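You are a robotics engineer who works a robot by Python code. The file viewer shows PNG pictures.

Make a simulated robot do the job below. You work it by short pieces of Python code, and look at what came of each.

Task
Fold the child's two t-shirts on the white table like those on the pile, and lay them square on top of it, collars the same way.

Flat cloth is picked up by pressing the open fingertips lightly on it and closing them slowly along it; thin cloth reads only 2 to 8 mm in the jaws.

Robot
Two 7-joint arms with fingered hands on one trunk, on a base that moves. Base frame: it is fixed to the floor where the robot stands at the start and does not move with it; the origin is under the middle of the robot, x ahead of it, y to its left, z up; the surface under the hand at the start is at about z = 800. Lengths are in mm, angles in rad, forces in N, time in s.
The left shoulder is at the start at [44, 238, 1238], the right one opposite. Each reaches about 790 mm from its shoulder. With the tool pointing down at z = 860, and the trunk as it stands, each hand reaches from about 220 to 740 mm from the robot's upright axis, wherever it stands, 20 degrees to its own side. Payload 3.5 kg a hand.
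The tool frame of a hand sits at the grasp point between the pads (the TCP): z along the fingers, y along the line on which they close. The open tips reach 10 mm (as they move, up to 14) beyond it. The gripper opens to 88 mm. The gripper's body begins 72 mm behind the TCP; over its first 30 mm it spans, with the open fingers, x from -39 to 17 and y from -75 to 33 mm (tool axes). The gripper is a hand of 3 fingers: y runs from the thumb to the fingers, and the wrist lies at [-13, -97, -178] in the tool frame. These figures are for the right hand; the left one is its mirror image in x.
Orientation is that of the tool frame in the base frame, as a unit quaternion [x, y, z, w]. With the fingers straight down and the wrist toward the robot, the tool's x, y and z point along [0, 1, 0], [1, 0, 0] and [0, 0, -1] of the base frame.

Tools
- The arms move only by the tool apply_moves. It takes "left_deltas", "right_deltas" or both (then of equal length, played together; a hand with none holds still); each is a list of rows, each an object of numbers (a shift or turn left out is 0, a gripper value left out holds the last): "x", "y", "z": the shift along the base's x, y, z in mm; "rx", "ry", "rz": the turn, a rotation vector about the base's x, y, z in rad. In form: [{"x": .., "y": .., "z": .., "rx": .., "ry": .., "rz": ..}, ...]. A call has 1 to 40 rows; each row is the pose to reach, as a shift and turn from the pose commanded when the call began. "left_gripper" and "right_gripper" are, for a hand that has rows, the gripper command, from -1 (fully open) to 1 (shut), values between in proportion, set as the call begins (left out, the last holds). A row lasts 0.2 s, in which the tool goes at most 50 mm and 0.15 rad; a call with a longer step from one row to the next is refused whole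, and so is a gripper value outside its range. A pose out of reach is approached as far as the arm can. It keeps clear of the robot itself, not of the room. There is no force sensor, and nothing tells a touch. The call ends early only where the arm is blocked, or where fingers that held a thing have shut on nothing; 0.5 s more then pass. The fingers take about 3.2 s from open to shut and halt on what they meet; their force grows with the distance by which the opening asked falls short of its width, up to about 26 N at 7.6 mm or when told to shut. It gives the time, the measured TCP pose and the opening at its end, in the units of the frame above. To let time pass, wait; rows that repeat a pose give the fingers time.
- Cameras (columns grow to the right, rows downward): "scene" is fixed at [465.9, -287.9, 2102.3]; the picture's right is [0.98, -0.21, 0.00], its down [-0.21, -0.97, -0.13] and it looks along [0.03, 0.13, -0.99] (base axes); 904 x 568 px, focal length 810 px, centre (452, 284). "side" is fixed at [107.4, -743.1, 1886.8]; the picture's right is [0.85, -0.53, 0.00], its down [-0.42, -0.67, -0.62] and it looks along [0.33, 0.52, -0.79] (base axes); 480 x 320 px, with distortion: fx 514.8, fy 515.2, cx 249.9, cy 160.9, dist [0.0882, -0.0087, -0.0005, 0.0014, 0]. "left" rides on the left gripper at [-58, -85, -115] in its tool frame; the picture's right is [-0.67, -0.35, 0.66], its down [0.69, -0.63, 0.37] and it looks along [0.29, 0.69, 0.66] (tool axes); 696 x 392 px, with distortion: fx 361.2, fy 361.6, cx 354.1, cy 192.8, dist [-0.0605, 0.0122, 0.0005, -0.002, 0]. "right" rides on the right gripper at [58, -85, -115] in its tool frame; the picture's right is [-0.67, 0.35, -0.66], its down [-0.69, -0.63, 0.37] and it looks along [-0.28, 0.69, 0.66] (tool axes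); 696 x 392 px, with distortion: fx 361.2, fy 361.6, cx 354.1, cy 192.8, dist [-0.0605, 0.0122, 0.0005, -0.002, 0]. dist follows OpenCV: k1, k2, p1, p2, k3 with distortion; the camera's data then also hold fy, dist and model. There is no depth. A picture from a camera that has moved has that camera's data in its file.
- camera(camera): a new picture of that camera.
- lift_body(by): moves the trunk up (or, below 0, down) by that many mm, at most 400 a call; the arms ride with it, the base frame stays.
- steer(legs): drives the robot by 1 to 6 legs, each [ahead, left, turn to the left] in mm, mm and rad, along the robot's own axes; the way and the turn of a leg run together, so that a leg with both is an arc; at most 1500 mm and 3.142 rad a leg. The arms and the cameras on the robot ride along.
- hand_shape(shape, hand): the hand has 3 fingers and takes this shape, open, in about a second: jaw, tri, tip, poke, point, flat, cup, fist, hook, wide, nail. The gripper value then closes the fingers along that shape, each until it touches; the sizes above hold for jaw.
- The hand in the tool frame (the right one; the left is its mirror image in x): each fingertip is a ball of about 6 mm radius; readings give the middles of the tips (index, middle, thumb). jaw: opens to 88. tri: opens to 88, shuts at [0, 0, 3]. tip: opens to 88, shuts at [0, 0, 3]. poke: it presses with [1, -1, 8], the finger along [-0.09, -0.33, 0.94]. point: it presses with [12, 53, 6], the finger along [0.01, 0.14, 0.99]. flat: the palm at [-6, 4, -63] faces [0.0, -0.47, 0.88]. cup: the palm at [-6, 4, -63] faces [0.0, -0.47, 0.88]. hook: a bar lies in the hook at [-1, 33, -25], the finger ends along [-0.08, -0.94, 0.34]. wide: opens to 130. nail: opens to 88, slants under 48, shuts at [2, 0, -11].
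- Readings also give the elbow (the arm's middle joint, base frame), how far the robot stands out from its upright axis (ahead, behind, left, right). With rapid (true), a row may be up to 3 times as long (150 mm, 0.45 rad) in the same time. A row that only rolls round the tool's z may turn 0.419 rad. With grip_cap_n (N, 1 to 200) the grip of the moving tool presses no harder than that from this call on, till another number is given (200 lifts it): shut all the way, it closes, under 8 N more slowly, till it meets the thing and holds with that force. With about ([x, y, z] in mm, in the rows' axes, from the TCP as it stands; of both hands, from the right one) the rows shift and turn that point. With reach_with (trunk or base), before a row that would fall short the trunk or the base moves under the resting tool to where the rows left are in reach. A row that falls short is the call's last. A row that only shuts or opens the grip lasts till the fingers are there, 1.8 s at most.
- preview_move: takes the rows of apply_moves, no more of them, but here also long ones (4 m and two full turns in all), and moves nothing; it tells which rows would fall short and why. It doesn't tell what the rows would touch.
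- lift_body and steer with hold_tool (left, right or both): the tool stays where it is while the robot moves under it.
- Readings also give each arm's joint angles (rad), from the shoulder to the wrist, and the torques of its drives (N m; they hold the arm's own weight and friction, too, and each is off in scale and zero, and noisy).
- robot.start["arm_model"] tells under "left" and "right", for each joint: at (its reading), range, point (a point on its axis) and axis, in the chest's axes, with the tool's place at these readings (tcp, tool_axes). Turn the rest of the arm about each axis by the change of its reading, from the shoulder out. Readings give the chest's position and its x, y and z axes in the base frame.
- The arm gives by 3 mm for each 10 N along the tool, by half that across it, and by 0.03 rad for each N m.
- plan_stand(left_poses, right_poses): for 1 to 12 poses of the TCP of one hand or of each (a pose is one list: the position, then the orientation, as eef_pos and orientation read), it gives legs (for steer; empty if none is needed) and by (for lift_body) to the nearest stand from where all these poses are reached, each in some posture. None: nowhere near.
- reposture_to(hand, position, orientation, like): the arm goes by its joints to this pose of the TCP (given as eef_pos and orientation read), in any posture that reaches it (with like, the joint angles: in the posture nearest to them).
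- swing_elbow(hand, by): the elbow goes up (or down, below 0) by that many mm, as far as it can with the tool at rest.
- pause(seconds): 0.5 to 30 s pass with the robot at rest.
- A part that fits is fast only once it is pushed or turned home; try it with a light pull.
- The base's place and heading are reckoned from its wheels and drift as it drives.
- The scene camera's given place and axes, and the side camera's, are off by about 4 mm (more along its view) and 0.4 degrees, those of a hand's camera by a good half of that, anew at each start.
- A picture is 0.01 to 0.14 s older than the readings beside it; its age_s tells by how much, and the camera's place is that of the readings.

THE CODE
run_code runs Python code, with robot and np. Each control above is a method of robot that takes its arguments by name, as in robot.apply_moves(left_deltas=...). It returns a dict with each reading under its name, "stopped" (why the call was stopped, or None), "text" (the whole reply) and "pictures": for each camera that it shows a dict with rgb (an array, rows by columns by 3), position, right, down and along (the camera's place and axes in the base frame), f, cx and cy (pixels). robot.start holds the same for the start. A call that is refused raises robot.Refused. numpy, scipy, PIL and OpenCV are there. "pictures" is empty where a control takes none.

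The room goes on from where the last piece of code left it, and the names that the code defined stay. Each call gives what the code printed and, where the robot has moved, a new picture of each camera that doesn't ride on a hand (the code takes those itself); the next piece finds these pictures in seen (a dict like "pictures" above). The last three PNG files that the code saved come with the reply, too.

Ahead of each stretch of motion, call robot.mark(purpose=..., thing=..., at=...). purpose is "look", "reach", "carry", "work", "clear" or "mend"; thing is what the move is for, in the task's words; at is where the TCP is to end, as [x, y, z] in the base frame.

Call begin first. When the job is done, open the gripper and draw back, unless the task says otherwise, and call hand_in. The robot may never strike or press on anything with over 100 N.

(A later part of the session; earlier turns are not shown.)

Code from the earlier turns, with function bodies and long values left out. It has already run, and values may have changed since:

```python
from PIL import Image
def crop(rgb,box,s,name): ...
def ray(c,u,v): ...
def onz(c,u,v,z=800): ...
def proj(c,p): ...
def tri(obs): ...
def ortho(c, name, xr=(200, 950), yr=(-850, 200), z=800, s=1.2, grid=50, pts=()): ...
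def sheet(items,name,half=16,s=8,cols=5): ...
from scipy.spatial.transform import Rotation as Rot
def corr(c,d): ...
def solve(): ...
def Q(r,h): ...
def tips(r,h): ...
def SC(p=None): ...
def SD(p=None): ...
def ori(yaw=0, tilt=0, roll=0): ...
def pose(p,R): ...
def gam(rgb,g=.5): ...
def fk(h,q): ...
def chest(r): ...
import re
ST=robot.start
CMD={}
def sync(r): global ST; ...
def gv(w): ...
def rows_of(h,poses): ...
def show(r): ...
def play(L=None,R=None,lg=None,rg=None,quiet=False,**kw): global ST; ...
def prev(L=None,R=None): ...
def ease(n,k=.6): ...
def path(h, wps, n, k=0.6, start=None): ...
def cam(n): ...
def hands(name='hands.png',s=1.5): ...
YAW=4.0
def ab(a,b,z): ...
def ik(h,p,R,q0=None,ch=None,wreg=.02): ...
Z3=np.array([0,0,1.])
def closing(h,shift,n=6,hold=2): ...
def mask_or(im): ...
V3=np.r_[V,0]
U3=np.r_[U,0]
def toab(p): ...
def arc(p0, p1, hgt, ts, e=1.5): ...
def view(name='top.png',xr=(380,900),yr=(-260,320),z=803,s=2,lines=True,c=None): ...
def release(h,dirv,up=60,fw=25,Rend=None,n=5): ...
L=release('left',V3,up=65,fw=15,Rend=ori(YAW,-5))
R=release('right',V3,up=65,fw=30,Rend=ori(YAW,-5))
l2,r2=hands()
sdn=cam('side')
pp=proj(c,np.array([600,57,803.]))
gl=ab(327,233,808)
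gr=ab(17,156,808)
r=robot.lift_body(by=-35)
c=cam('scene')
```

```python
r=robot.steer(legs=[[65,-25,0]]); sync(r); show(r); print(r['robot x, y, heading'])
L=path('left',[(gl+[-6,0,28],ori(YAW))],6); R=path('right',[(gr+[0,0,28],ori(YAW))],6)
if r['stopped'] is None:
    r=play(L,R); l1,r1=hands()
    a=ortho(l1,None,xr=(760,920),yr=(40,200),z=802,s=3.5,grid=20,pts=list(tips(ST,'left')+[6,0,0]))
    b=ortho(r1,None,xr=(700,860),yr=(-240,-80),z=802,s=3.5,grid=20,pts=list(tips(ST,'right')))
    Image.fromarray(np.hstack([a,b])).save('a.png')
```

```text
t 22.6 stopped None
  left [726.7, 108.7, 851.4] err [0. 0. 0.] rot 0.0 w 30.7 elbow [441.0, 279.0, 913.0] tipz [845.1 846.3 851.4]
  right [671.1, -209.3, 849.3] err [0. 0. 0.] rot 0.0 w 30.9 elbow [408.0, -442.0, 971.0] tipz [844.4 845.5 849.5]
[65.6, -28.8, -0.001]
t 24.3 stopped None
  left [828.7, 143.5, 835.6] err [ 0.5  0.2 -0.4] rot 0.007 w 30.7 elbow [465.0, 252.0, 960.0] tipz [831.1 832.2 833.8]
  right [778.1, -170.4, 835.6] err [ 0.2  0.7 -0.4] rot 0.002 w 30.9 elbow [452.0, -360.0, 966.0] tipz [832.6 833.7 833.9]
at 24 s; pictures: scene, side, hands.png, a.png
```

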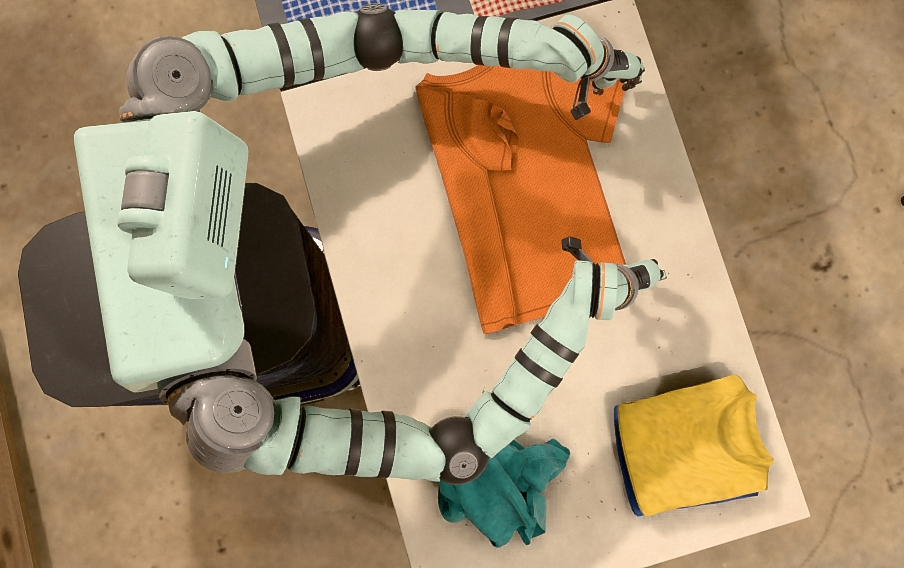

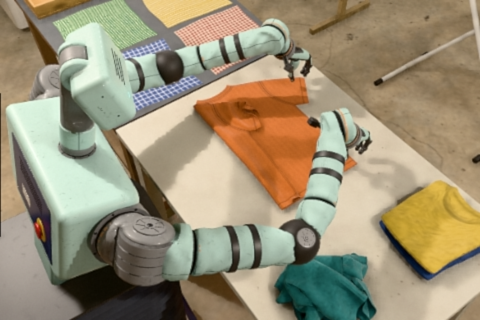

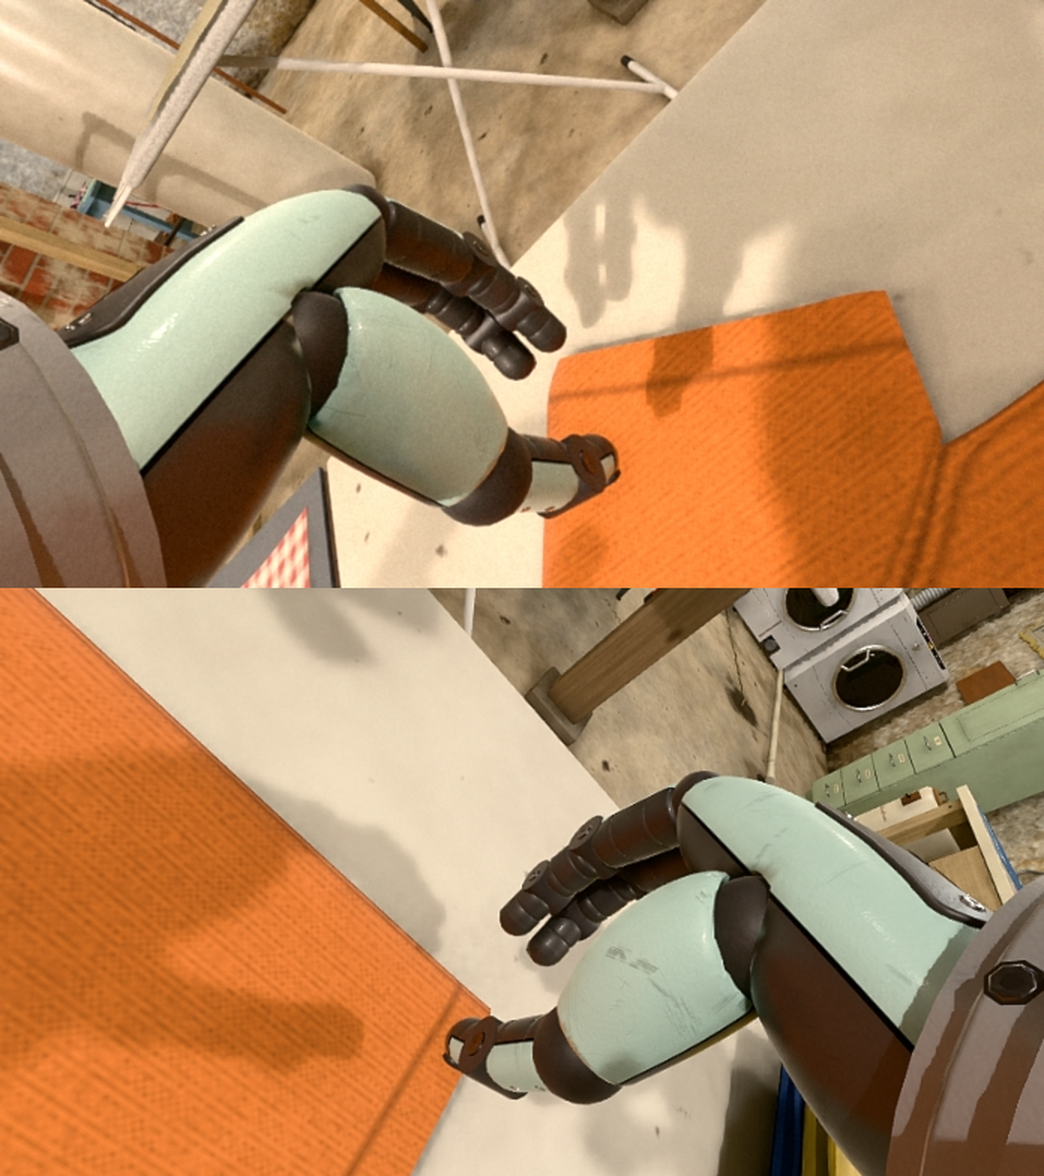

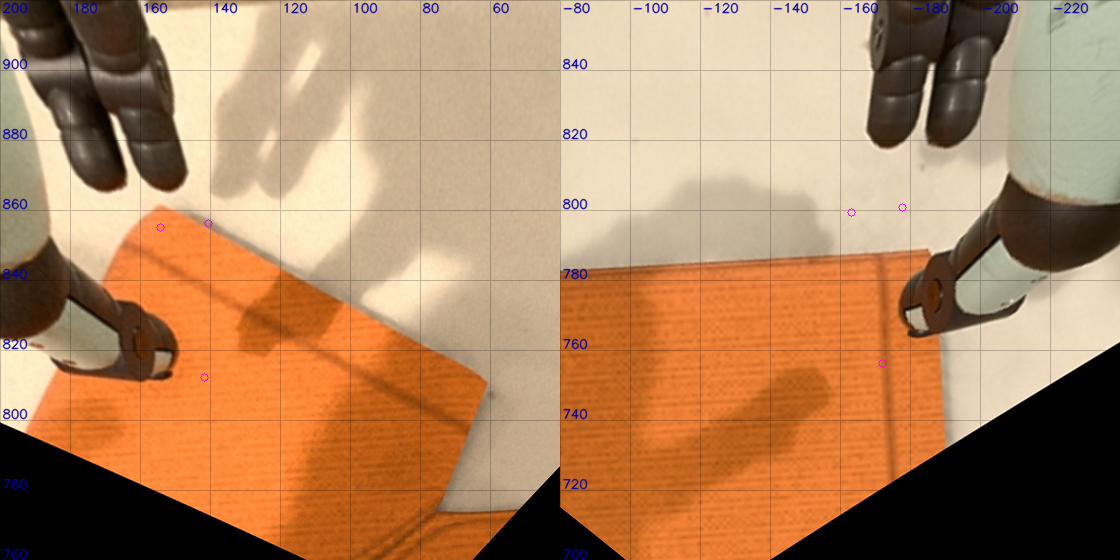

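```python
gl=np.array([842,141,808.]); gr=np.array([777.5,-169,808.])
r=play(path('left',[(gl,ori(YAW))],4),path('right',[(gr,ori(YAW))],4))
r=play(closing('left',-13*V3+.5*Z3,n=4,hold=3),closing('right',-13*V3+.5*Z3,n=4,hold=3),lg=1,rg=1)
for h in('left','right'): print(r[h+'_fingertips'])
l2,r2=hands(); c=view()
```

```text
t 25.4 stopped None
  left [842.4, 141.4, 810.3] err [0.4 0.4 2.3] rot 0.007 w 31.2 elbow [467.9, 235.0, 964.0] tipz [806.  807.2 808.2]
  right [777.4, -169.2, 809.8] err [-0.1 -0.2  1.8] rot 0.003 w 30.9 elbow [449.0, -357.0, 954.0] tipz [806.8 807.9 807.3]
t 27.2 stopped None
  left [830.0, 139.8, 810.8] err [ 1.  -0.3  2.3] rot 0.007 w 0.0 elbow [462.0, 247.0, 950.0] tipz [806.9 807.9 807.4]
  right [765.1, -168.8, 811.2] err [0.6 1.1 2.7] rot 0.003 w 0.0 elbow [444.0, -366.0, 950.0] tipz [806.  806.6 806.7]
[[-5.8, 2.6, 3.9], [9.4, 1.6, 2.9], [1.1, -9.7, 3.3]]
[[5.2, 3.6, 5.2], [-9.3, 1.9, 4.6], [-0.9, -10.4, 4.5]]
at 28 s; pictures: scene, side, hands.png, top.png
```

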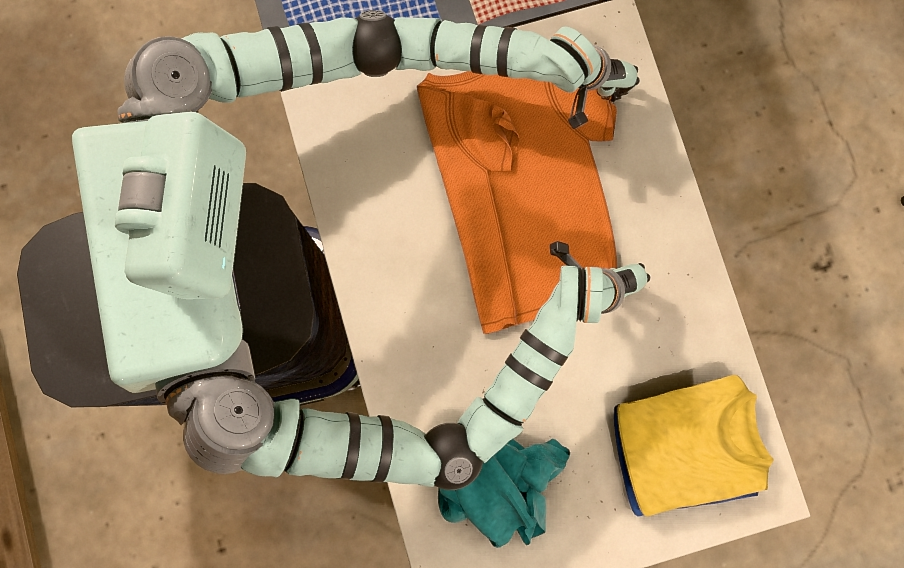

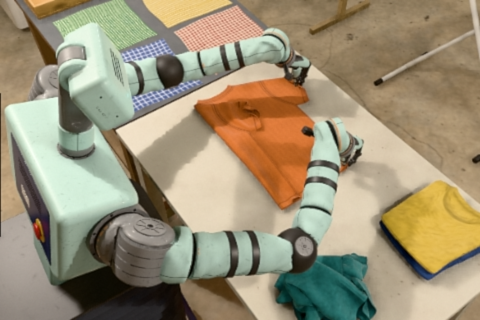

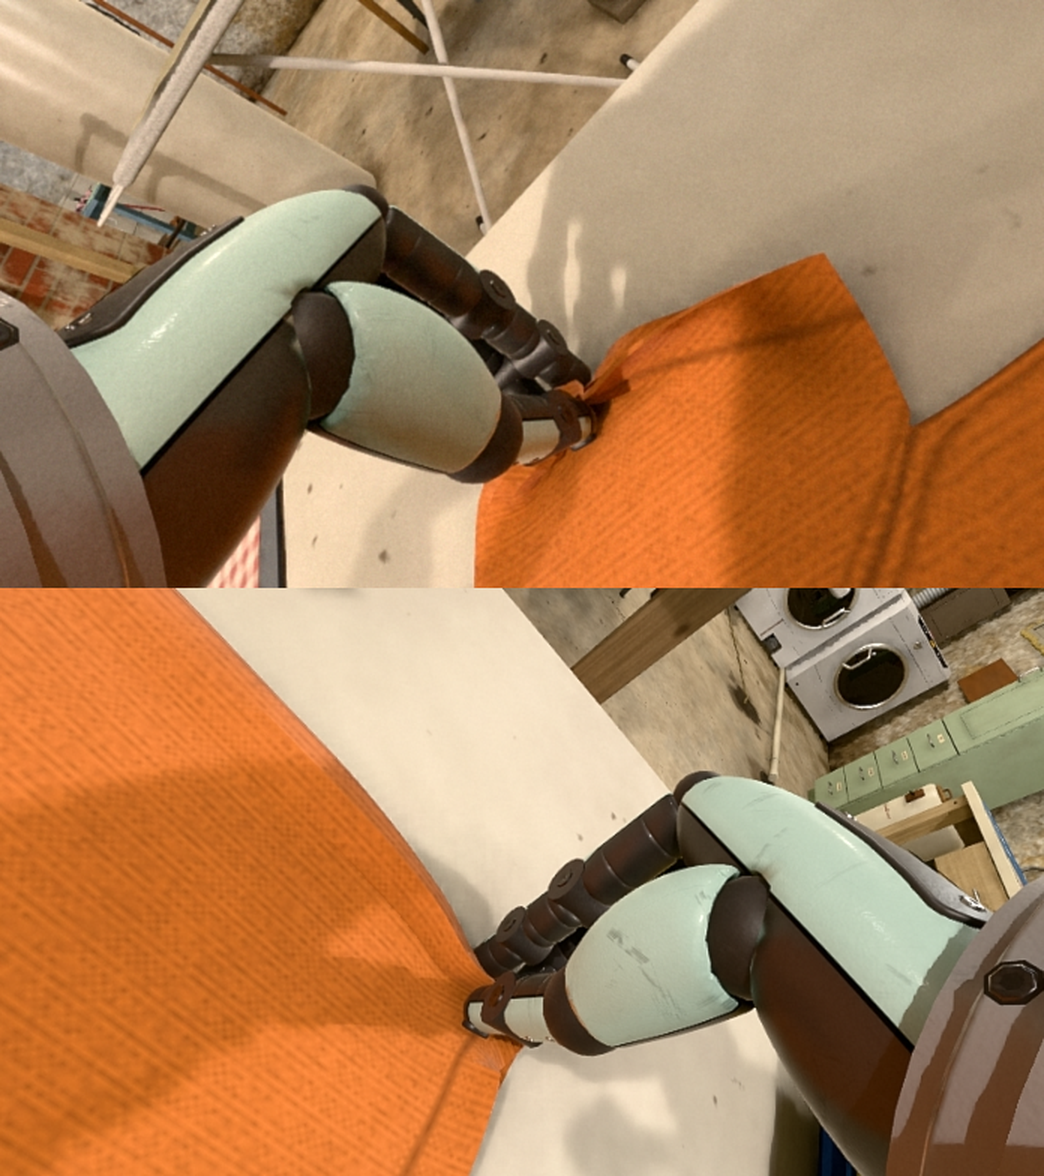

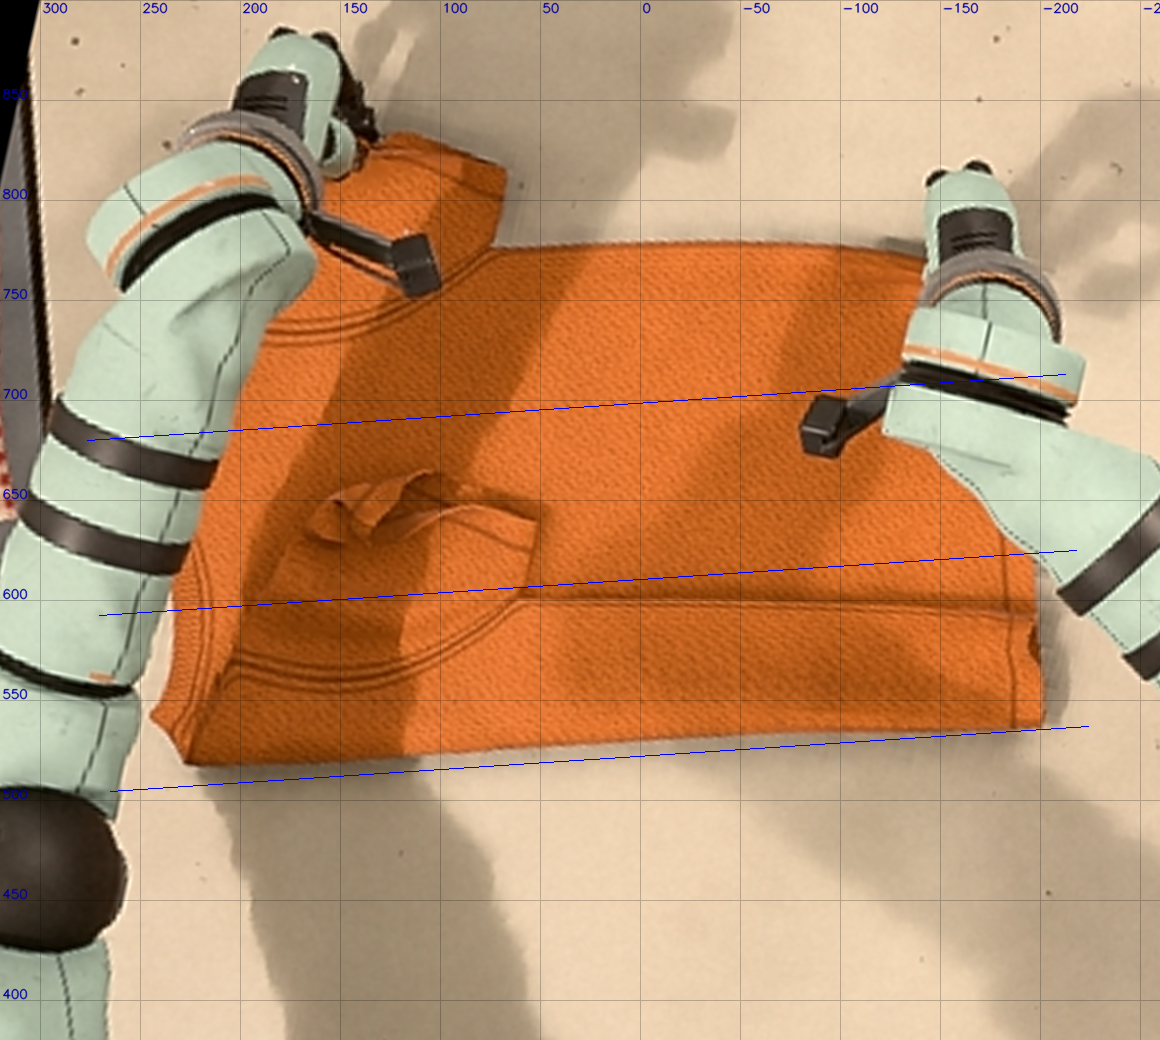

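```python
pl0,pr0=CMD['left'][0].copy(),CMD['right'][0].copy()
al,bl=toab(pl0); ar,br=toab(pr0); print(al,bl,ar,br)
pl1=ab(al+1,-35,826); pr1=ab(ar-2,33,822)
ts=ease(18,.5)
Lf=[(p,ori(YAW,22*t)) for p,t in zip(arc(pl0,pl1,116,ts),ts)]
Rf=[(p,ori(YAW,25*t)) for p,t in zip(arc(pr0,pr1,42,ts),ts)]
t=prev(Lf,Rf)
robot.mark(purpose='work',thing='orange t-shirt: fold the far side in',at=[float(v) for v in pl1])
if 'every row' in t:
    r=play(Lf[:12],Rf[:12]); l2,r2=hands()
```

```text
324.1940766610309 227.66570818183357 19.16723460768957 142.70174154322874
every row is in reach
t 31.1 stopped None
  left [626.9, 127.6, 904.4] err [0.3 0.2 0. ] rot 0.005 w 0.0 elbow [391.0, 332.0, 869.0] tipz [901.5 902.1 900.2]
  right [680.2, -177.3, 848.9] err [ 0.1 -0.3  0.2] rot 0.008 w 0.0 elbow [390.0, -440.0, 926.0] tipz [845.7 845.6 842.4]
at 31 s; pictures: scene, side, hands.png
```

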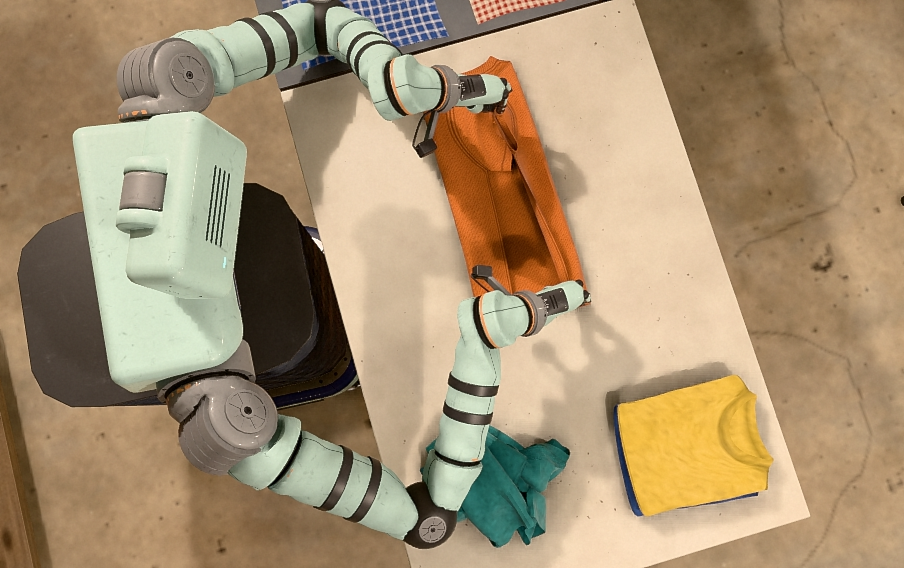

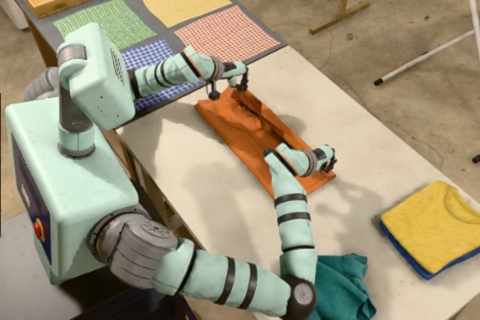

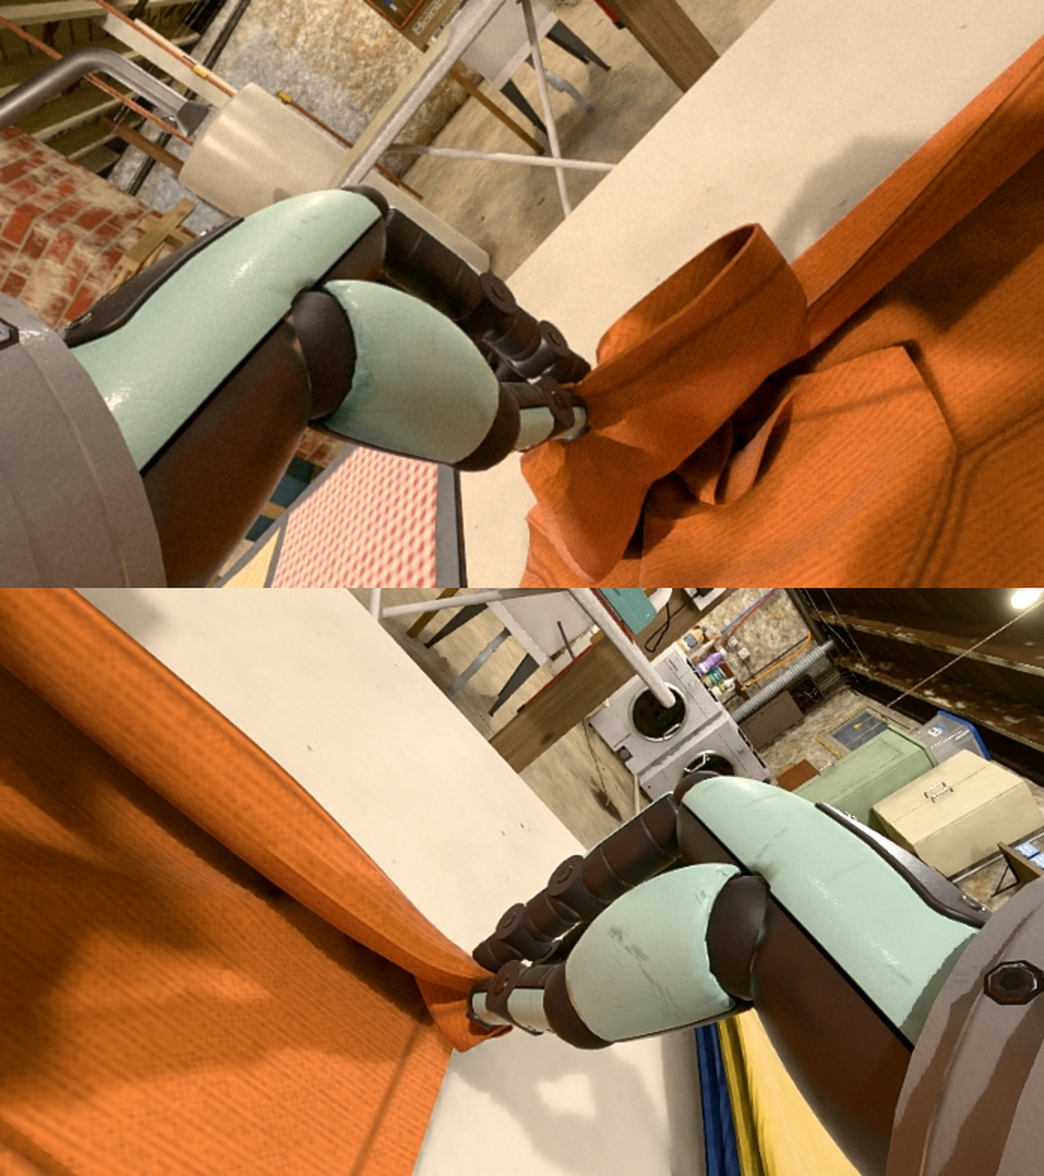

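```python
r=robot.swing_elbow(hand='left',by=110); ST=r; show(r); print(r['left_joint angles'])
q=np.array(r['left_joint angles'])
for p,R_ in Lf[12:]:
    q,e,pts=ik('left',p,R_,q0=q); print(q.round(2),round(e,1),pts[3].round(0))
t=prev(Lf[12:],Rf[12:])
```

```text
t 32.9 stopped None
  left [626.5, 127.8, 903.8] err [-0.1  0.4 -0.6] rot 0.004 w 0.0 elbow [405.0, 398.0, 976.0] tipz [900.9 901.6 899.6]
  right [680.5, -177.0, 848.1] err [ 0.4  0.  -0.6] rot 0.008 w 0.0 elbow [391.0, -441.0, 929.0] tipz [844.9 844.7 841.6]
[1.237, 0.995, -0.766, 2.218, 1.236, -2.039, 1.965]
[ 1.19  0.99 -0.8   2.28  1.17 -2.07  2.02] 0.0 [401. 400. 964.]
[ 1.15  0.99 -0.82  2.34  1.11 -2.09  2.07] 0.0 [395. 403. 953.]
[ 1.1   0.98 -0.86  2.38  1.04 -2.1   2.11] 0.0 [388. 405. 942.]
[ 1.06  0.97 -0.89  2.4   0.96 -2.11  2.13] 0.0 [382. 406. 932.]
[ 1.03  0.97 -0.93  2.41  0.88 -2.1   2.14] 0.0 [376. 407. 924.]
[ 1.01  0.97 -0.96  2.41  0.82 -2.07  2.14] 0.0 [372. 408. 918.]
every row is in reach
at 33 s; pictures: scene, side
```

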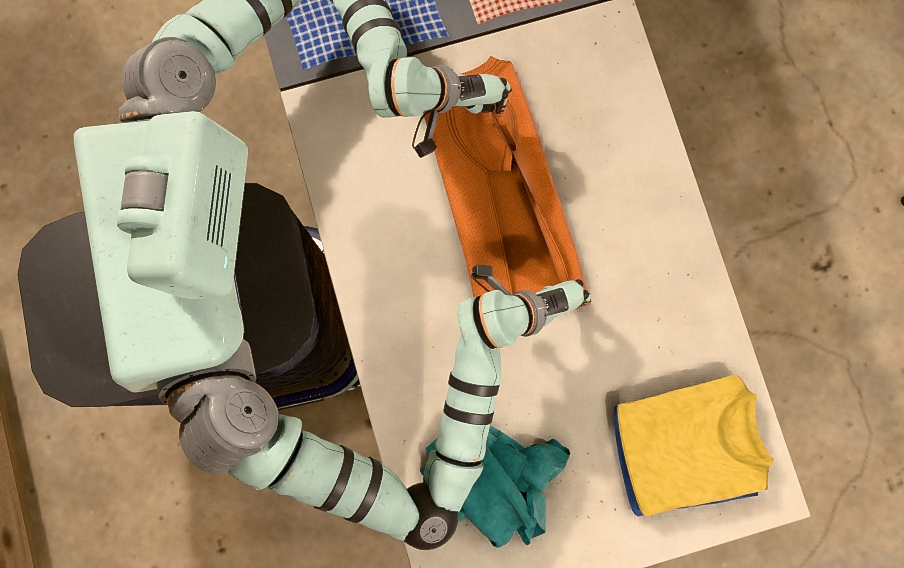

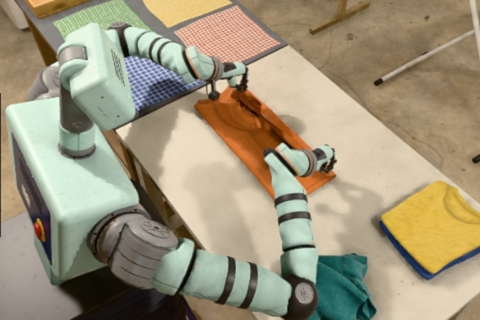

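```python
r=play(Lf[12:],Rf[12:]); l2,r2=hands(); c=view()
```

```text
t 35.4 stopped None
  left [567.0, 123.8, 825.9] err [ 0.1  0.1 -0.1] rot 0.007 w 0.0 elbow [370.0, 407.0, 920.0] tipz [823.6 824.  821.2]
  right [655.2, -178.7, 821.8] err [-0.   0.5 -0.2] rot 0.006 w 0.0 elbow [360.0, -455.0, 901.0] tipz [819.2 818.6 814.5]
at 35 s; pictures: scene, side, hands.png, top.png
```

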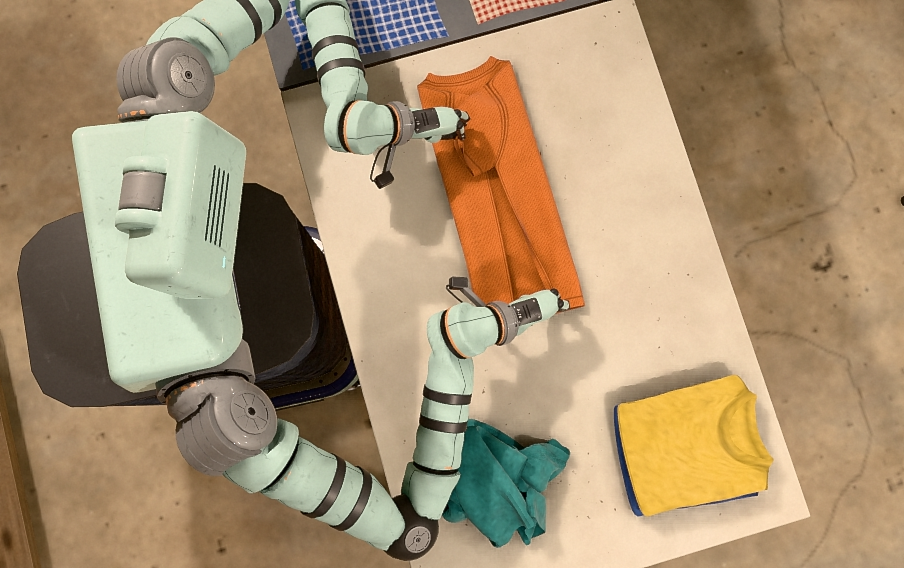

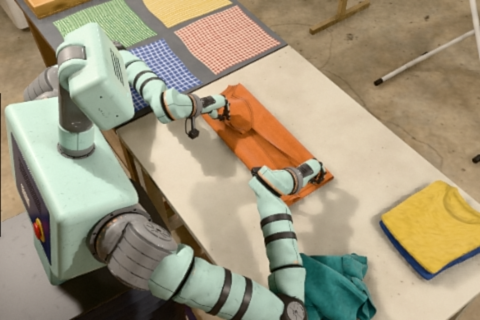

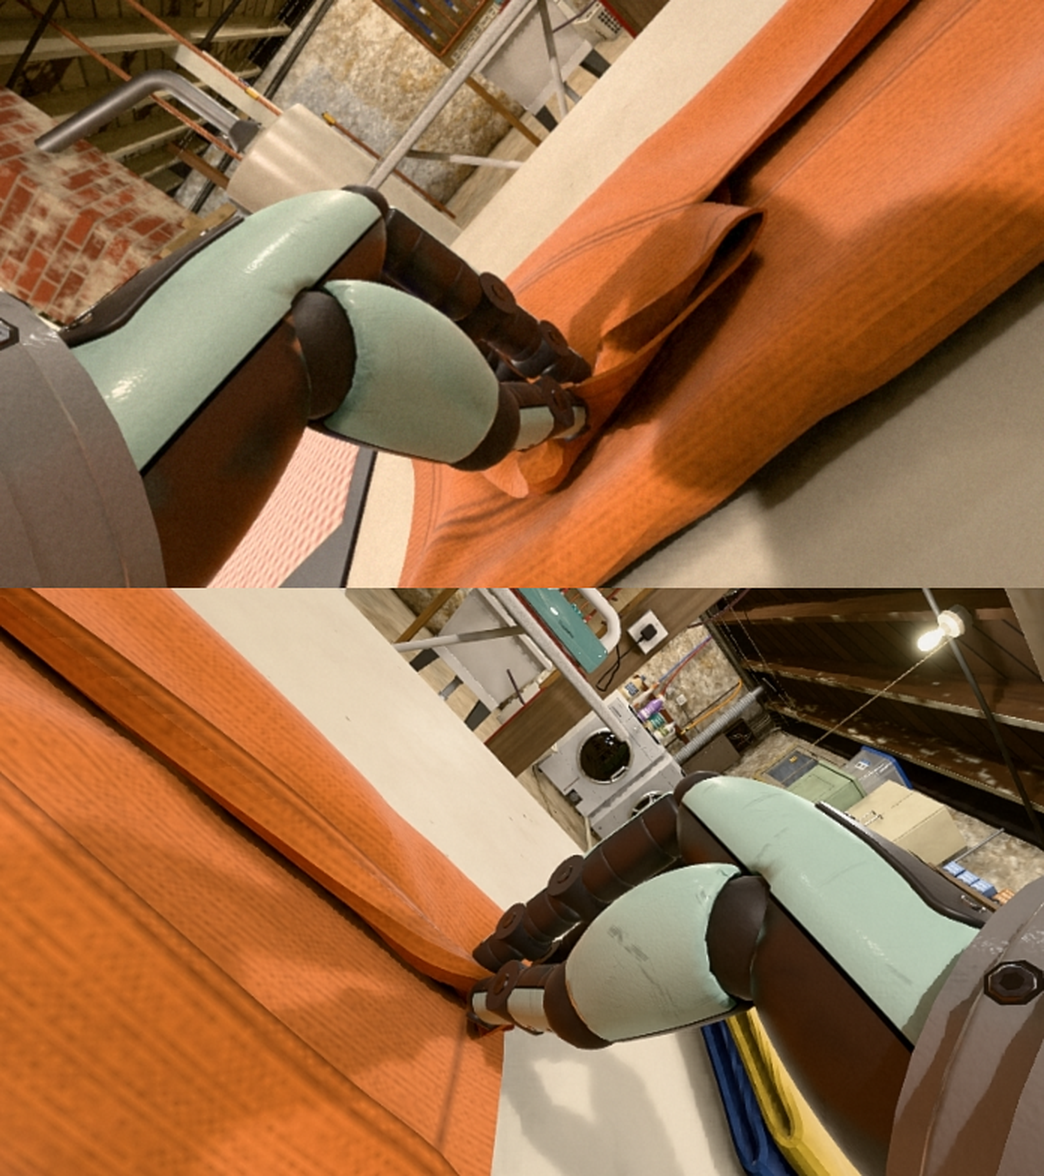

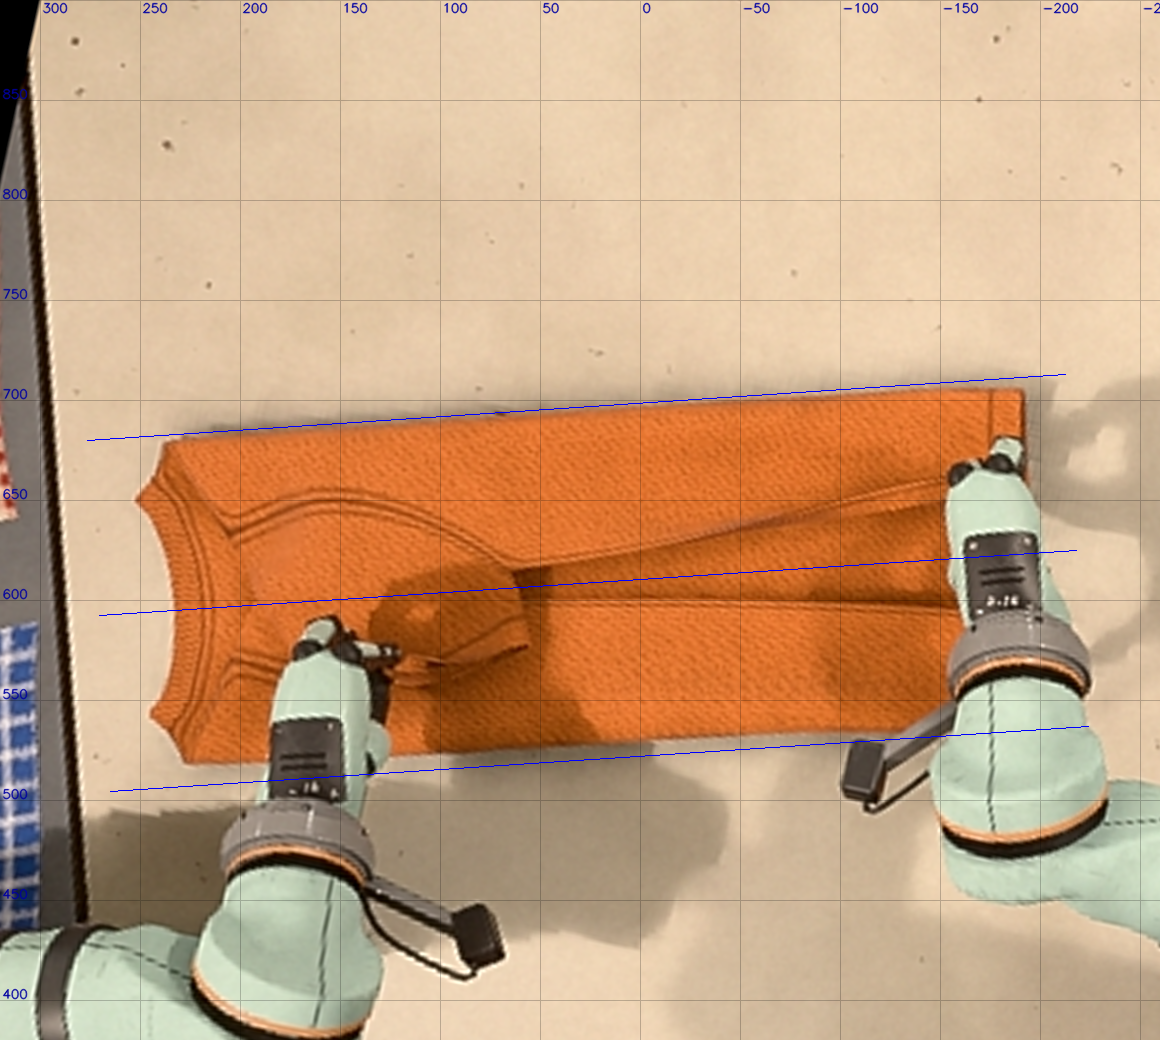

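```python
r=play(path('left',[(CMD['left'][0]+14*V3+Z3,CMD['left'][1])],3),path('right',[(CMD['right'][0]+9*V3,CMD['right'][1])],3),quiet=True)
def release2(h,dirv,fw=30,up=60,Rend=None,n=6,z0=4):
    p,R=CMD[h]; rows=[(p+Z3*z0*k/3,R) for k in (1,2,3)]
    return rows+path(h,[(p+Z3*(z0+5)+dirv*fw*.8,R),(p+Z3*up+dirv*fw,Rend or R)],n,start=rows[-1])
L=release2('left',-V3,fw=32,up=70,Rend=ori(YAW-10,8)); R=release2('right',-V3,fw=30,up=65,Rend=ori(YAW+10,10),z0=5)
robot.mark(purpose='clear',thing='orange t-shirt, far flap',at=[float(v) for v in L[-1][0]])
t=prev(L,R)
if 'every row' in t:
    r=play(L,R,lg=gv(26),rg=gv(26)); l2,r2=hands(); c=view()
```

```text
every row is in reach
t 38.8 stopped None
  left [549.7, 123.0, 897.4] err [0.8 0.5 0.4] rot 0.005 w 25.7 elbow [384.0, 424.0, 992.0] tipz [896.3 897.4 892.8]
  right [634.7, -180.2, 886.3] err [ 0.5  0.3 -0.7] rot 0.004 w 27.8 elbow [383.0, -468.0, 968.0] tipz [886.7 887.1 879.8]
at 39 s; pictures: scene, side, hands.png, top.png
```

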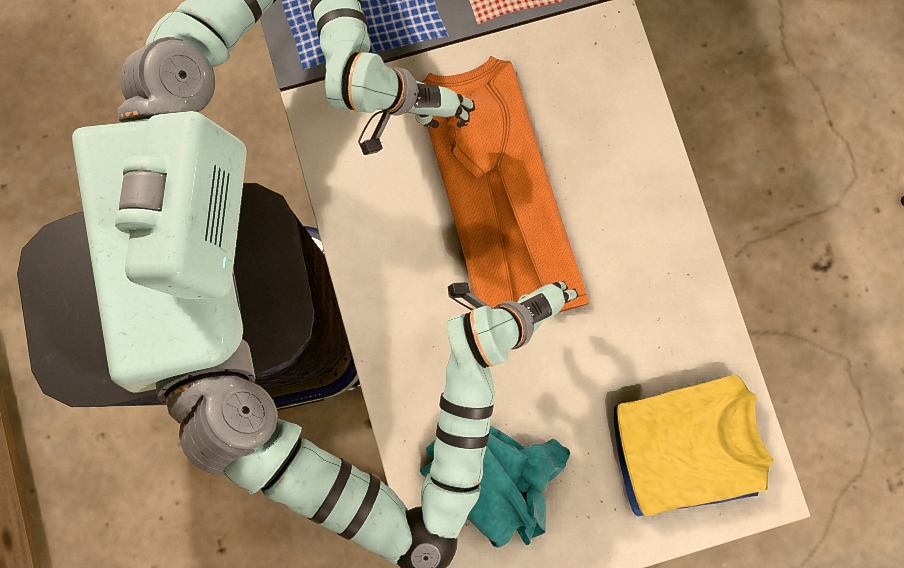

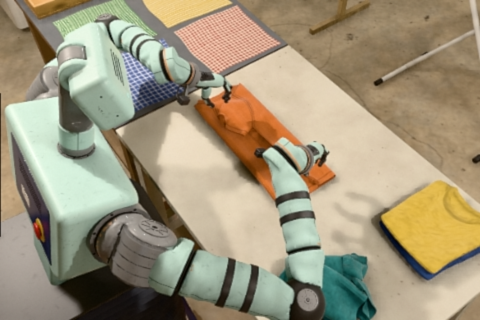

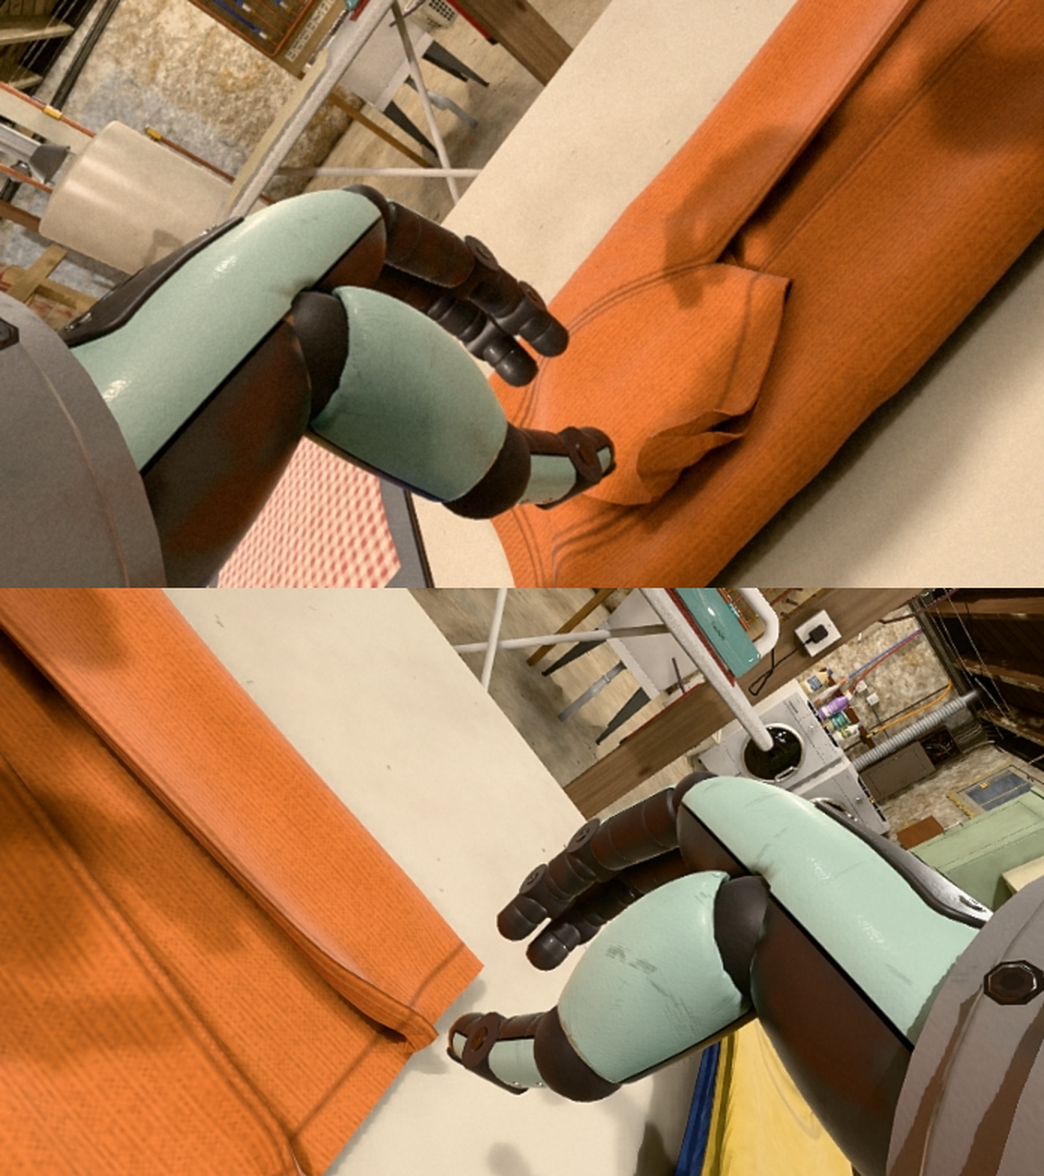

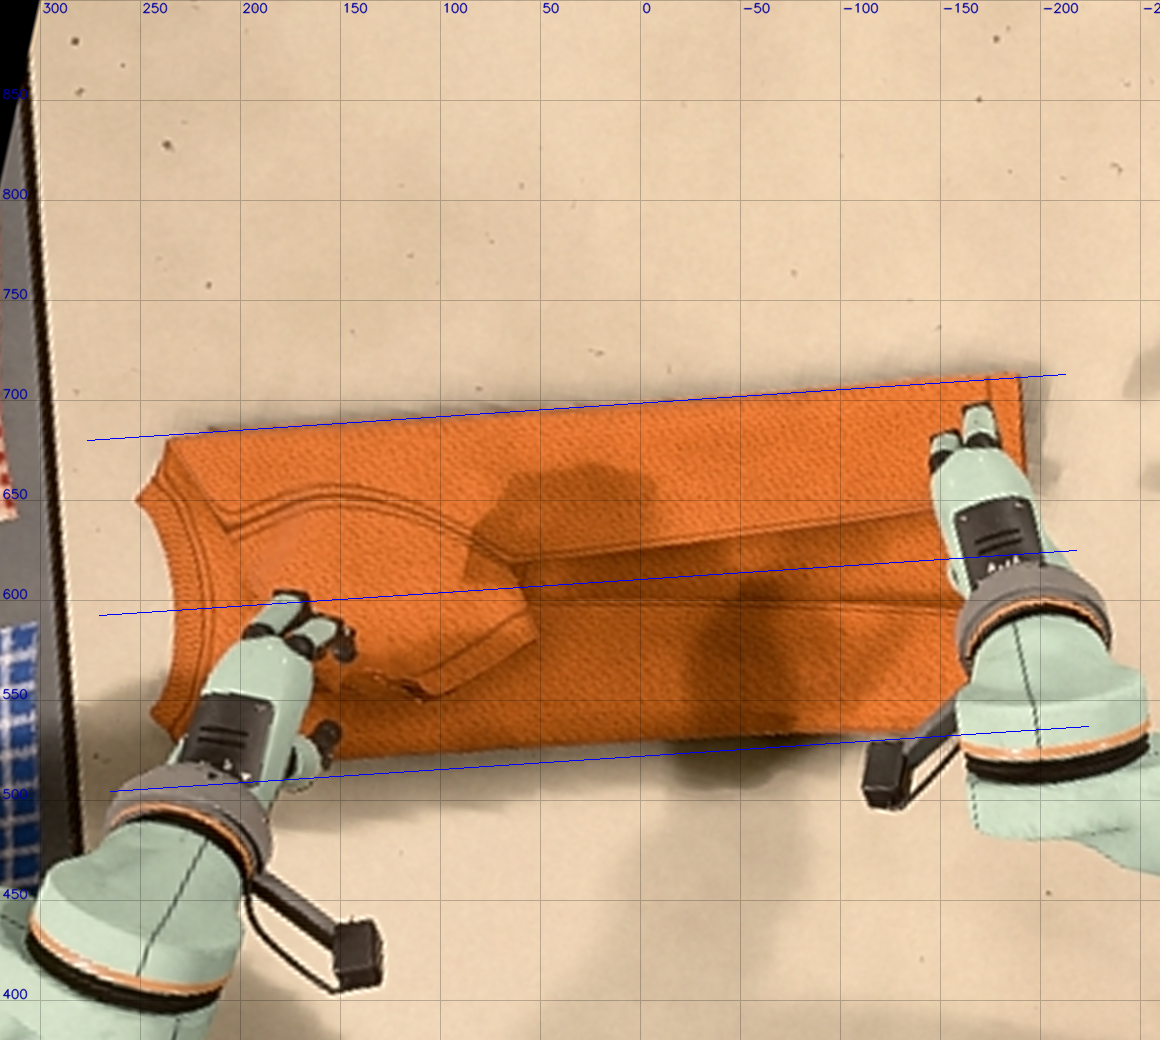

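```python
def pitch(R,deg): return Rot.from_euler('y',-deg,degrees=True)*R   # fingers point farther ahead (+x)
def halffold(pl0,pr0,pl1,pr1,hgt,n=26,yl=-86,yr=94,tl=35,tr=-20,pr=25):
    ts=ease(n,.5)
    Lf=[(p,ori(yl,tl*t)) for p,t in zip(arc(pl0,pl1,hgt,ts,1.4),ts)]
    Rf=[(p,pitch(ori(yr,tr*t),pr*t)) for p,t in zip(arc(pr0,pr1,hgt,ts,1.4),ts)]
    return Lf,Rf
gl=np.array([693,-177,809.]); gr=np.array([554,-186.5,809.])
print(toab(gl),toab(gr))
for sh in ([0,-45,0],[0,-65,0],[10,-55,0]):
    sh=np.array(sh,float); print(sh)
    Lf,Rf=halffold(gl+15*U3-sh,gr+15*U3-sh,ab(400,68,832)-sh,ab(400,-66,832)-sh,175,n=10)
    prev([(gl-sh+[0,0,40],ori(-86)),(gl-sh,ori(-86))]+Lf,[(gr-sh+[0,0,40],ori(94)),(gr-sh,ori(94))]+Rf)
```

```text
[16.80189625 70.85685263] [ 16.56265338 -68.46720402]
[  0. -45.   0.]
right hand would fall short: row 11, 12 (row 11: the arm would meet the robot's body; short by 21.0 mm and 0.017 rad; no clear posture reaches the last pose from here; it does with the base 71.0 mm ahead and 71.0 to the left and the trunk moved by 150.0; with reach_with the robot looks for a place from which the rows are in reach)
[  0. -65.   0.]
right hand would fall short: row 10, 11, 12 (row 10: the arm would meet the robot's body; short by 7.0 mm and 0.017 rad; no clear posture reaches the last pose from here; it does with the base 71.0 mm ahead and 71.0 to the left and the trunk moved by 150.0; with reach_with the robot looks for a place from which the rows are in reach)
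[ 10. -55.   0.]
right hand would fall short: row 11, 12 (row 11: the arm would meet the robot's body; short by 33.0 mm and 0.035 rad; no clear posture reaches the last pose from here; it does with the base 71.0 mm ahead and 71.0 to the left and the trunk moved by 150.0; with reach_with the robot looks for a place from which the rows are in reach)
at 39 s; pictures: scene, side
```

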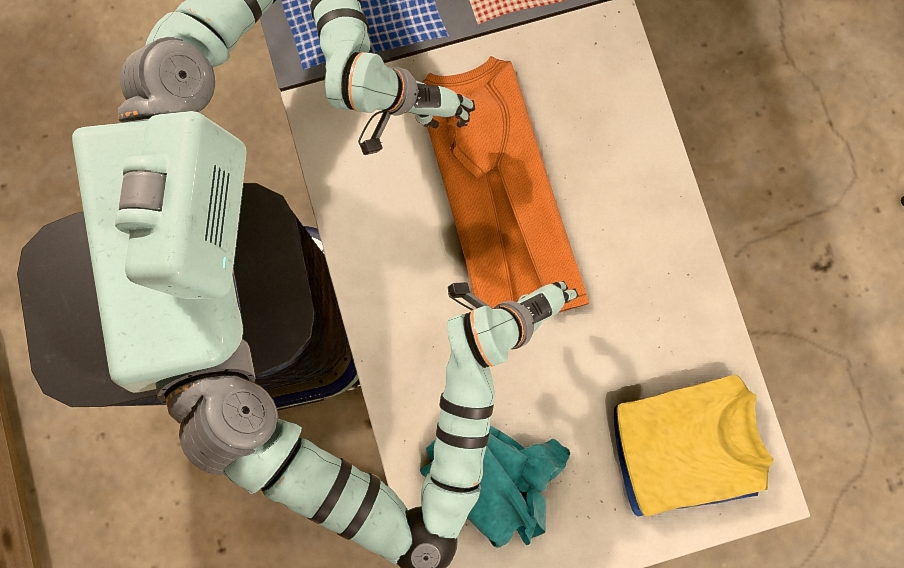

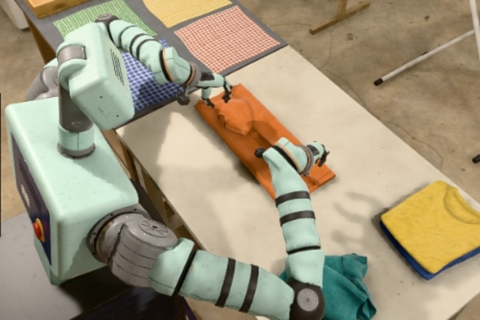

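```python
def pv(L=None,R=None):
    a={}
    if L is not None: a['left_deltas']=rows_of('left',L)
    if R is not None: a['right_deltas']=rows_of('right',R)
    t=robot.preview_move(**a)['text']
    return ' | '.join(re.sub(r'; (no clear|another|the last pose|with reach).*','',l) for l in t.split('\n') if 'fingertips at' not in l)
for dy in (0,-20,-40):
    sh=np.array([0,dy,0.]); print('start',dy,pv([(gl-sh+[0,0,40],ori(-86)),(gl-sh,ori(-86))],[(gr-sh+[0,0,40],ori(94)),(gr-sh,ori(94))]))
for dy in (-40,0,30,60):
  for tr,pr in ((0,0),(-15,0),(-15,12)):
    sh=np.array([0,dy,0.])
    Lf,Rf=halffold(gl+15*U3-sh,gr+15*U3-sh,ab(400,68,832)-sh,ab(400,-66,832)-sh,175,n=10,tr=tr,pr=pr)
    print('end',dy,tr,pr,pv(Lf[2:],Rf[2:]))
```

```text
start 0 left hand would fall short: row 2 (row 2: the arm is stretched; short by 27.0 mm and 0.017 rad
start -20 every row is in reach
start -40 every row is in reach
end -40 0 0 every row is in reach
end -40 -15 0 right hand would fall short: row 7, 8 (row 7: the arm would meet the robot's body; short by 16.0 mm and 0.0 rad
end -40 -15 12 right hand would fall short: row 8 (row 8: the arm would meet the robot's body; short by 25.0 mm and 0.017 rad
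end 0 0 0 every row is in reach
end 0 -15 0 every row is in reach
end 0 -15 12 every row is in reach
end 30 0 0 every row is in reach
end 30 -15 0 every row is in reach
end 30 -15 12 every row is in reach
end 60 0 0 every row is in reach
end 60 -15 0 every row is in reach
end 60 -15 12 every row is in reach
at 39 s; pictures: scene, side
```

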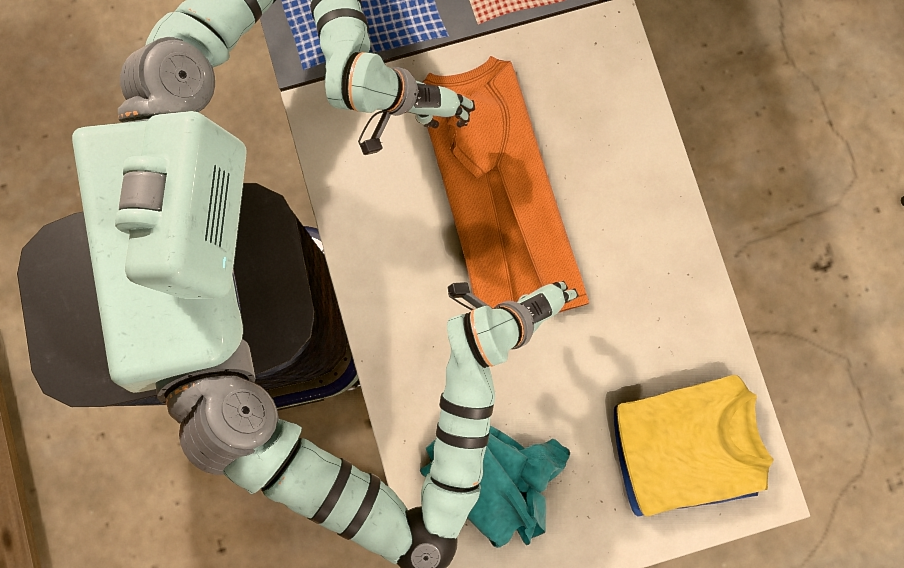

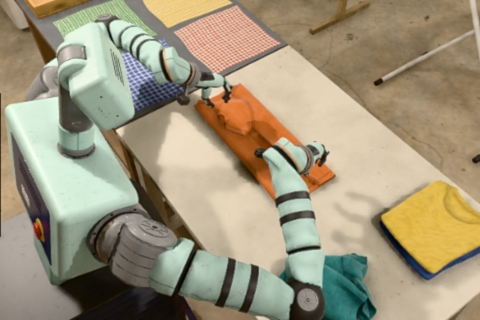

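```python
YL,YR=-70,92
L=path('left',[(np.array([665,-60,890.]),ori(-50,3)),(gl+[0,0,30],ori(YL))],12)
R=path('right',[(np.array([570,-190,875.]),ori(70,3)),(gr+[0,0,30],ori(YR))],12)
t=pv(L+[(gl,ori(YL))],R+[(gr,ori(YR))]); print(t)
def simq(h,poses,every=3):
    q=np.array(ST[h+'_joint angles'])
    for i,(p,R_) in enumerate(poses):
        q,e,pts=ik(h,p,R_,q0=q)
        if i%every==every-1 or i==len(poses)-1: print(h,i,q.round(2),round(e,1),pts[3].round(0))
simq('right',R+[(gr,ori(YR))],6); simq('left',L+[(gl,ori(YL))],6)
if 'every row' in t:
    robot.mark(purpose='reach',thing='orange t-shirt, hem corners',at=[float(v) for v in gl])
    r=play(L,R,lg=gv(38),rg=gv(38)); l1,r1=hands()
    a=ortho(l1,None,xr=(610,770),yr=(-250,-90),z=804,s=3.5,grid=20,pts=list(tips(ST,'left')))
    b=ortho(r1,None,xr=(480,640),yr=(-260,-100),z=804,s=3.5,grid=20,pts=list(tips(ST,'right')))
    Image.fromarray(np.hstack([a,b])).save('a.png')
```

```text
every row is in reach
right 5 [ 1.    1.15 -0.51  2.06  1.75 -1.34  0.43] 0.0 [ 350. -498.  970.]
right 11 [ 1.02  1.03 -0.55  1.86  2.2  -1.63 -0.24] 0.0 [ 368. -474.  946.]
right 12 [ 0.96  1.   -0.56  1.85  2.14 -1.6  -0.3 ] 0.0 [ 361. -471.  928.]
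left 5 [ 1.37  0.65 -0.75  1.75  1.42 -1.59  0.95] 0.0 [454. 303. 960.]
left 11 [ 1.64  0.06 -0.72  0.7   1.57 -1.34 -0.06] 0.0 [461. 111. 990.]
left 12 [ 1.6   0.04 -0.73  0.66  1.54 -1.27 -0.12] 0.0 [456. 108. 977.]
Traceback (most recent call last):
  File "code30", line 14, in <module>
    r=play(L,R,lg=gv(38),rg=gv(38)); l1,r1=hands()
  File "code9", line 28, in play
    r=robot.apply_moves(**a,**kw); ST=r
Refused: row 6 steps farther than a row can; nothing moved
at 39 s; pictures: scene, side
```

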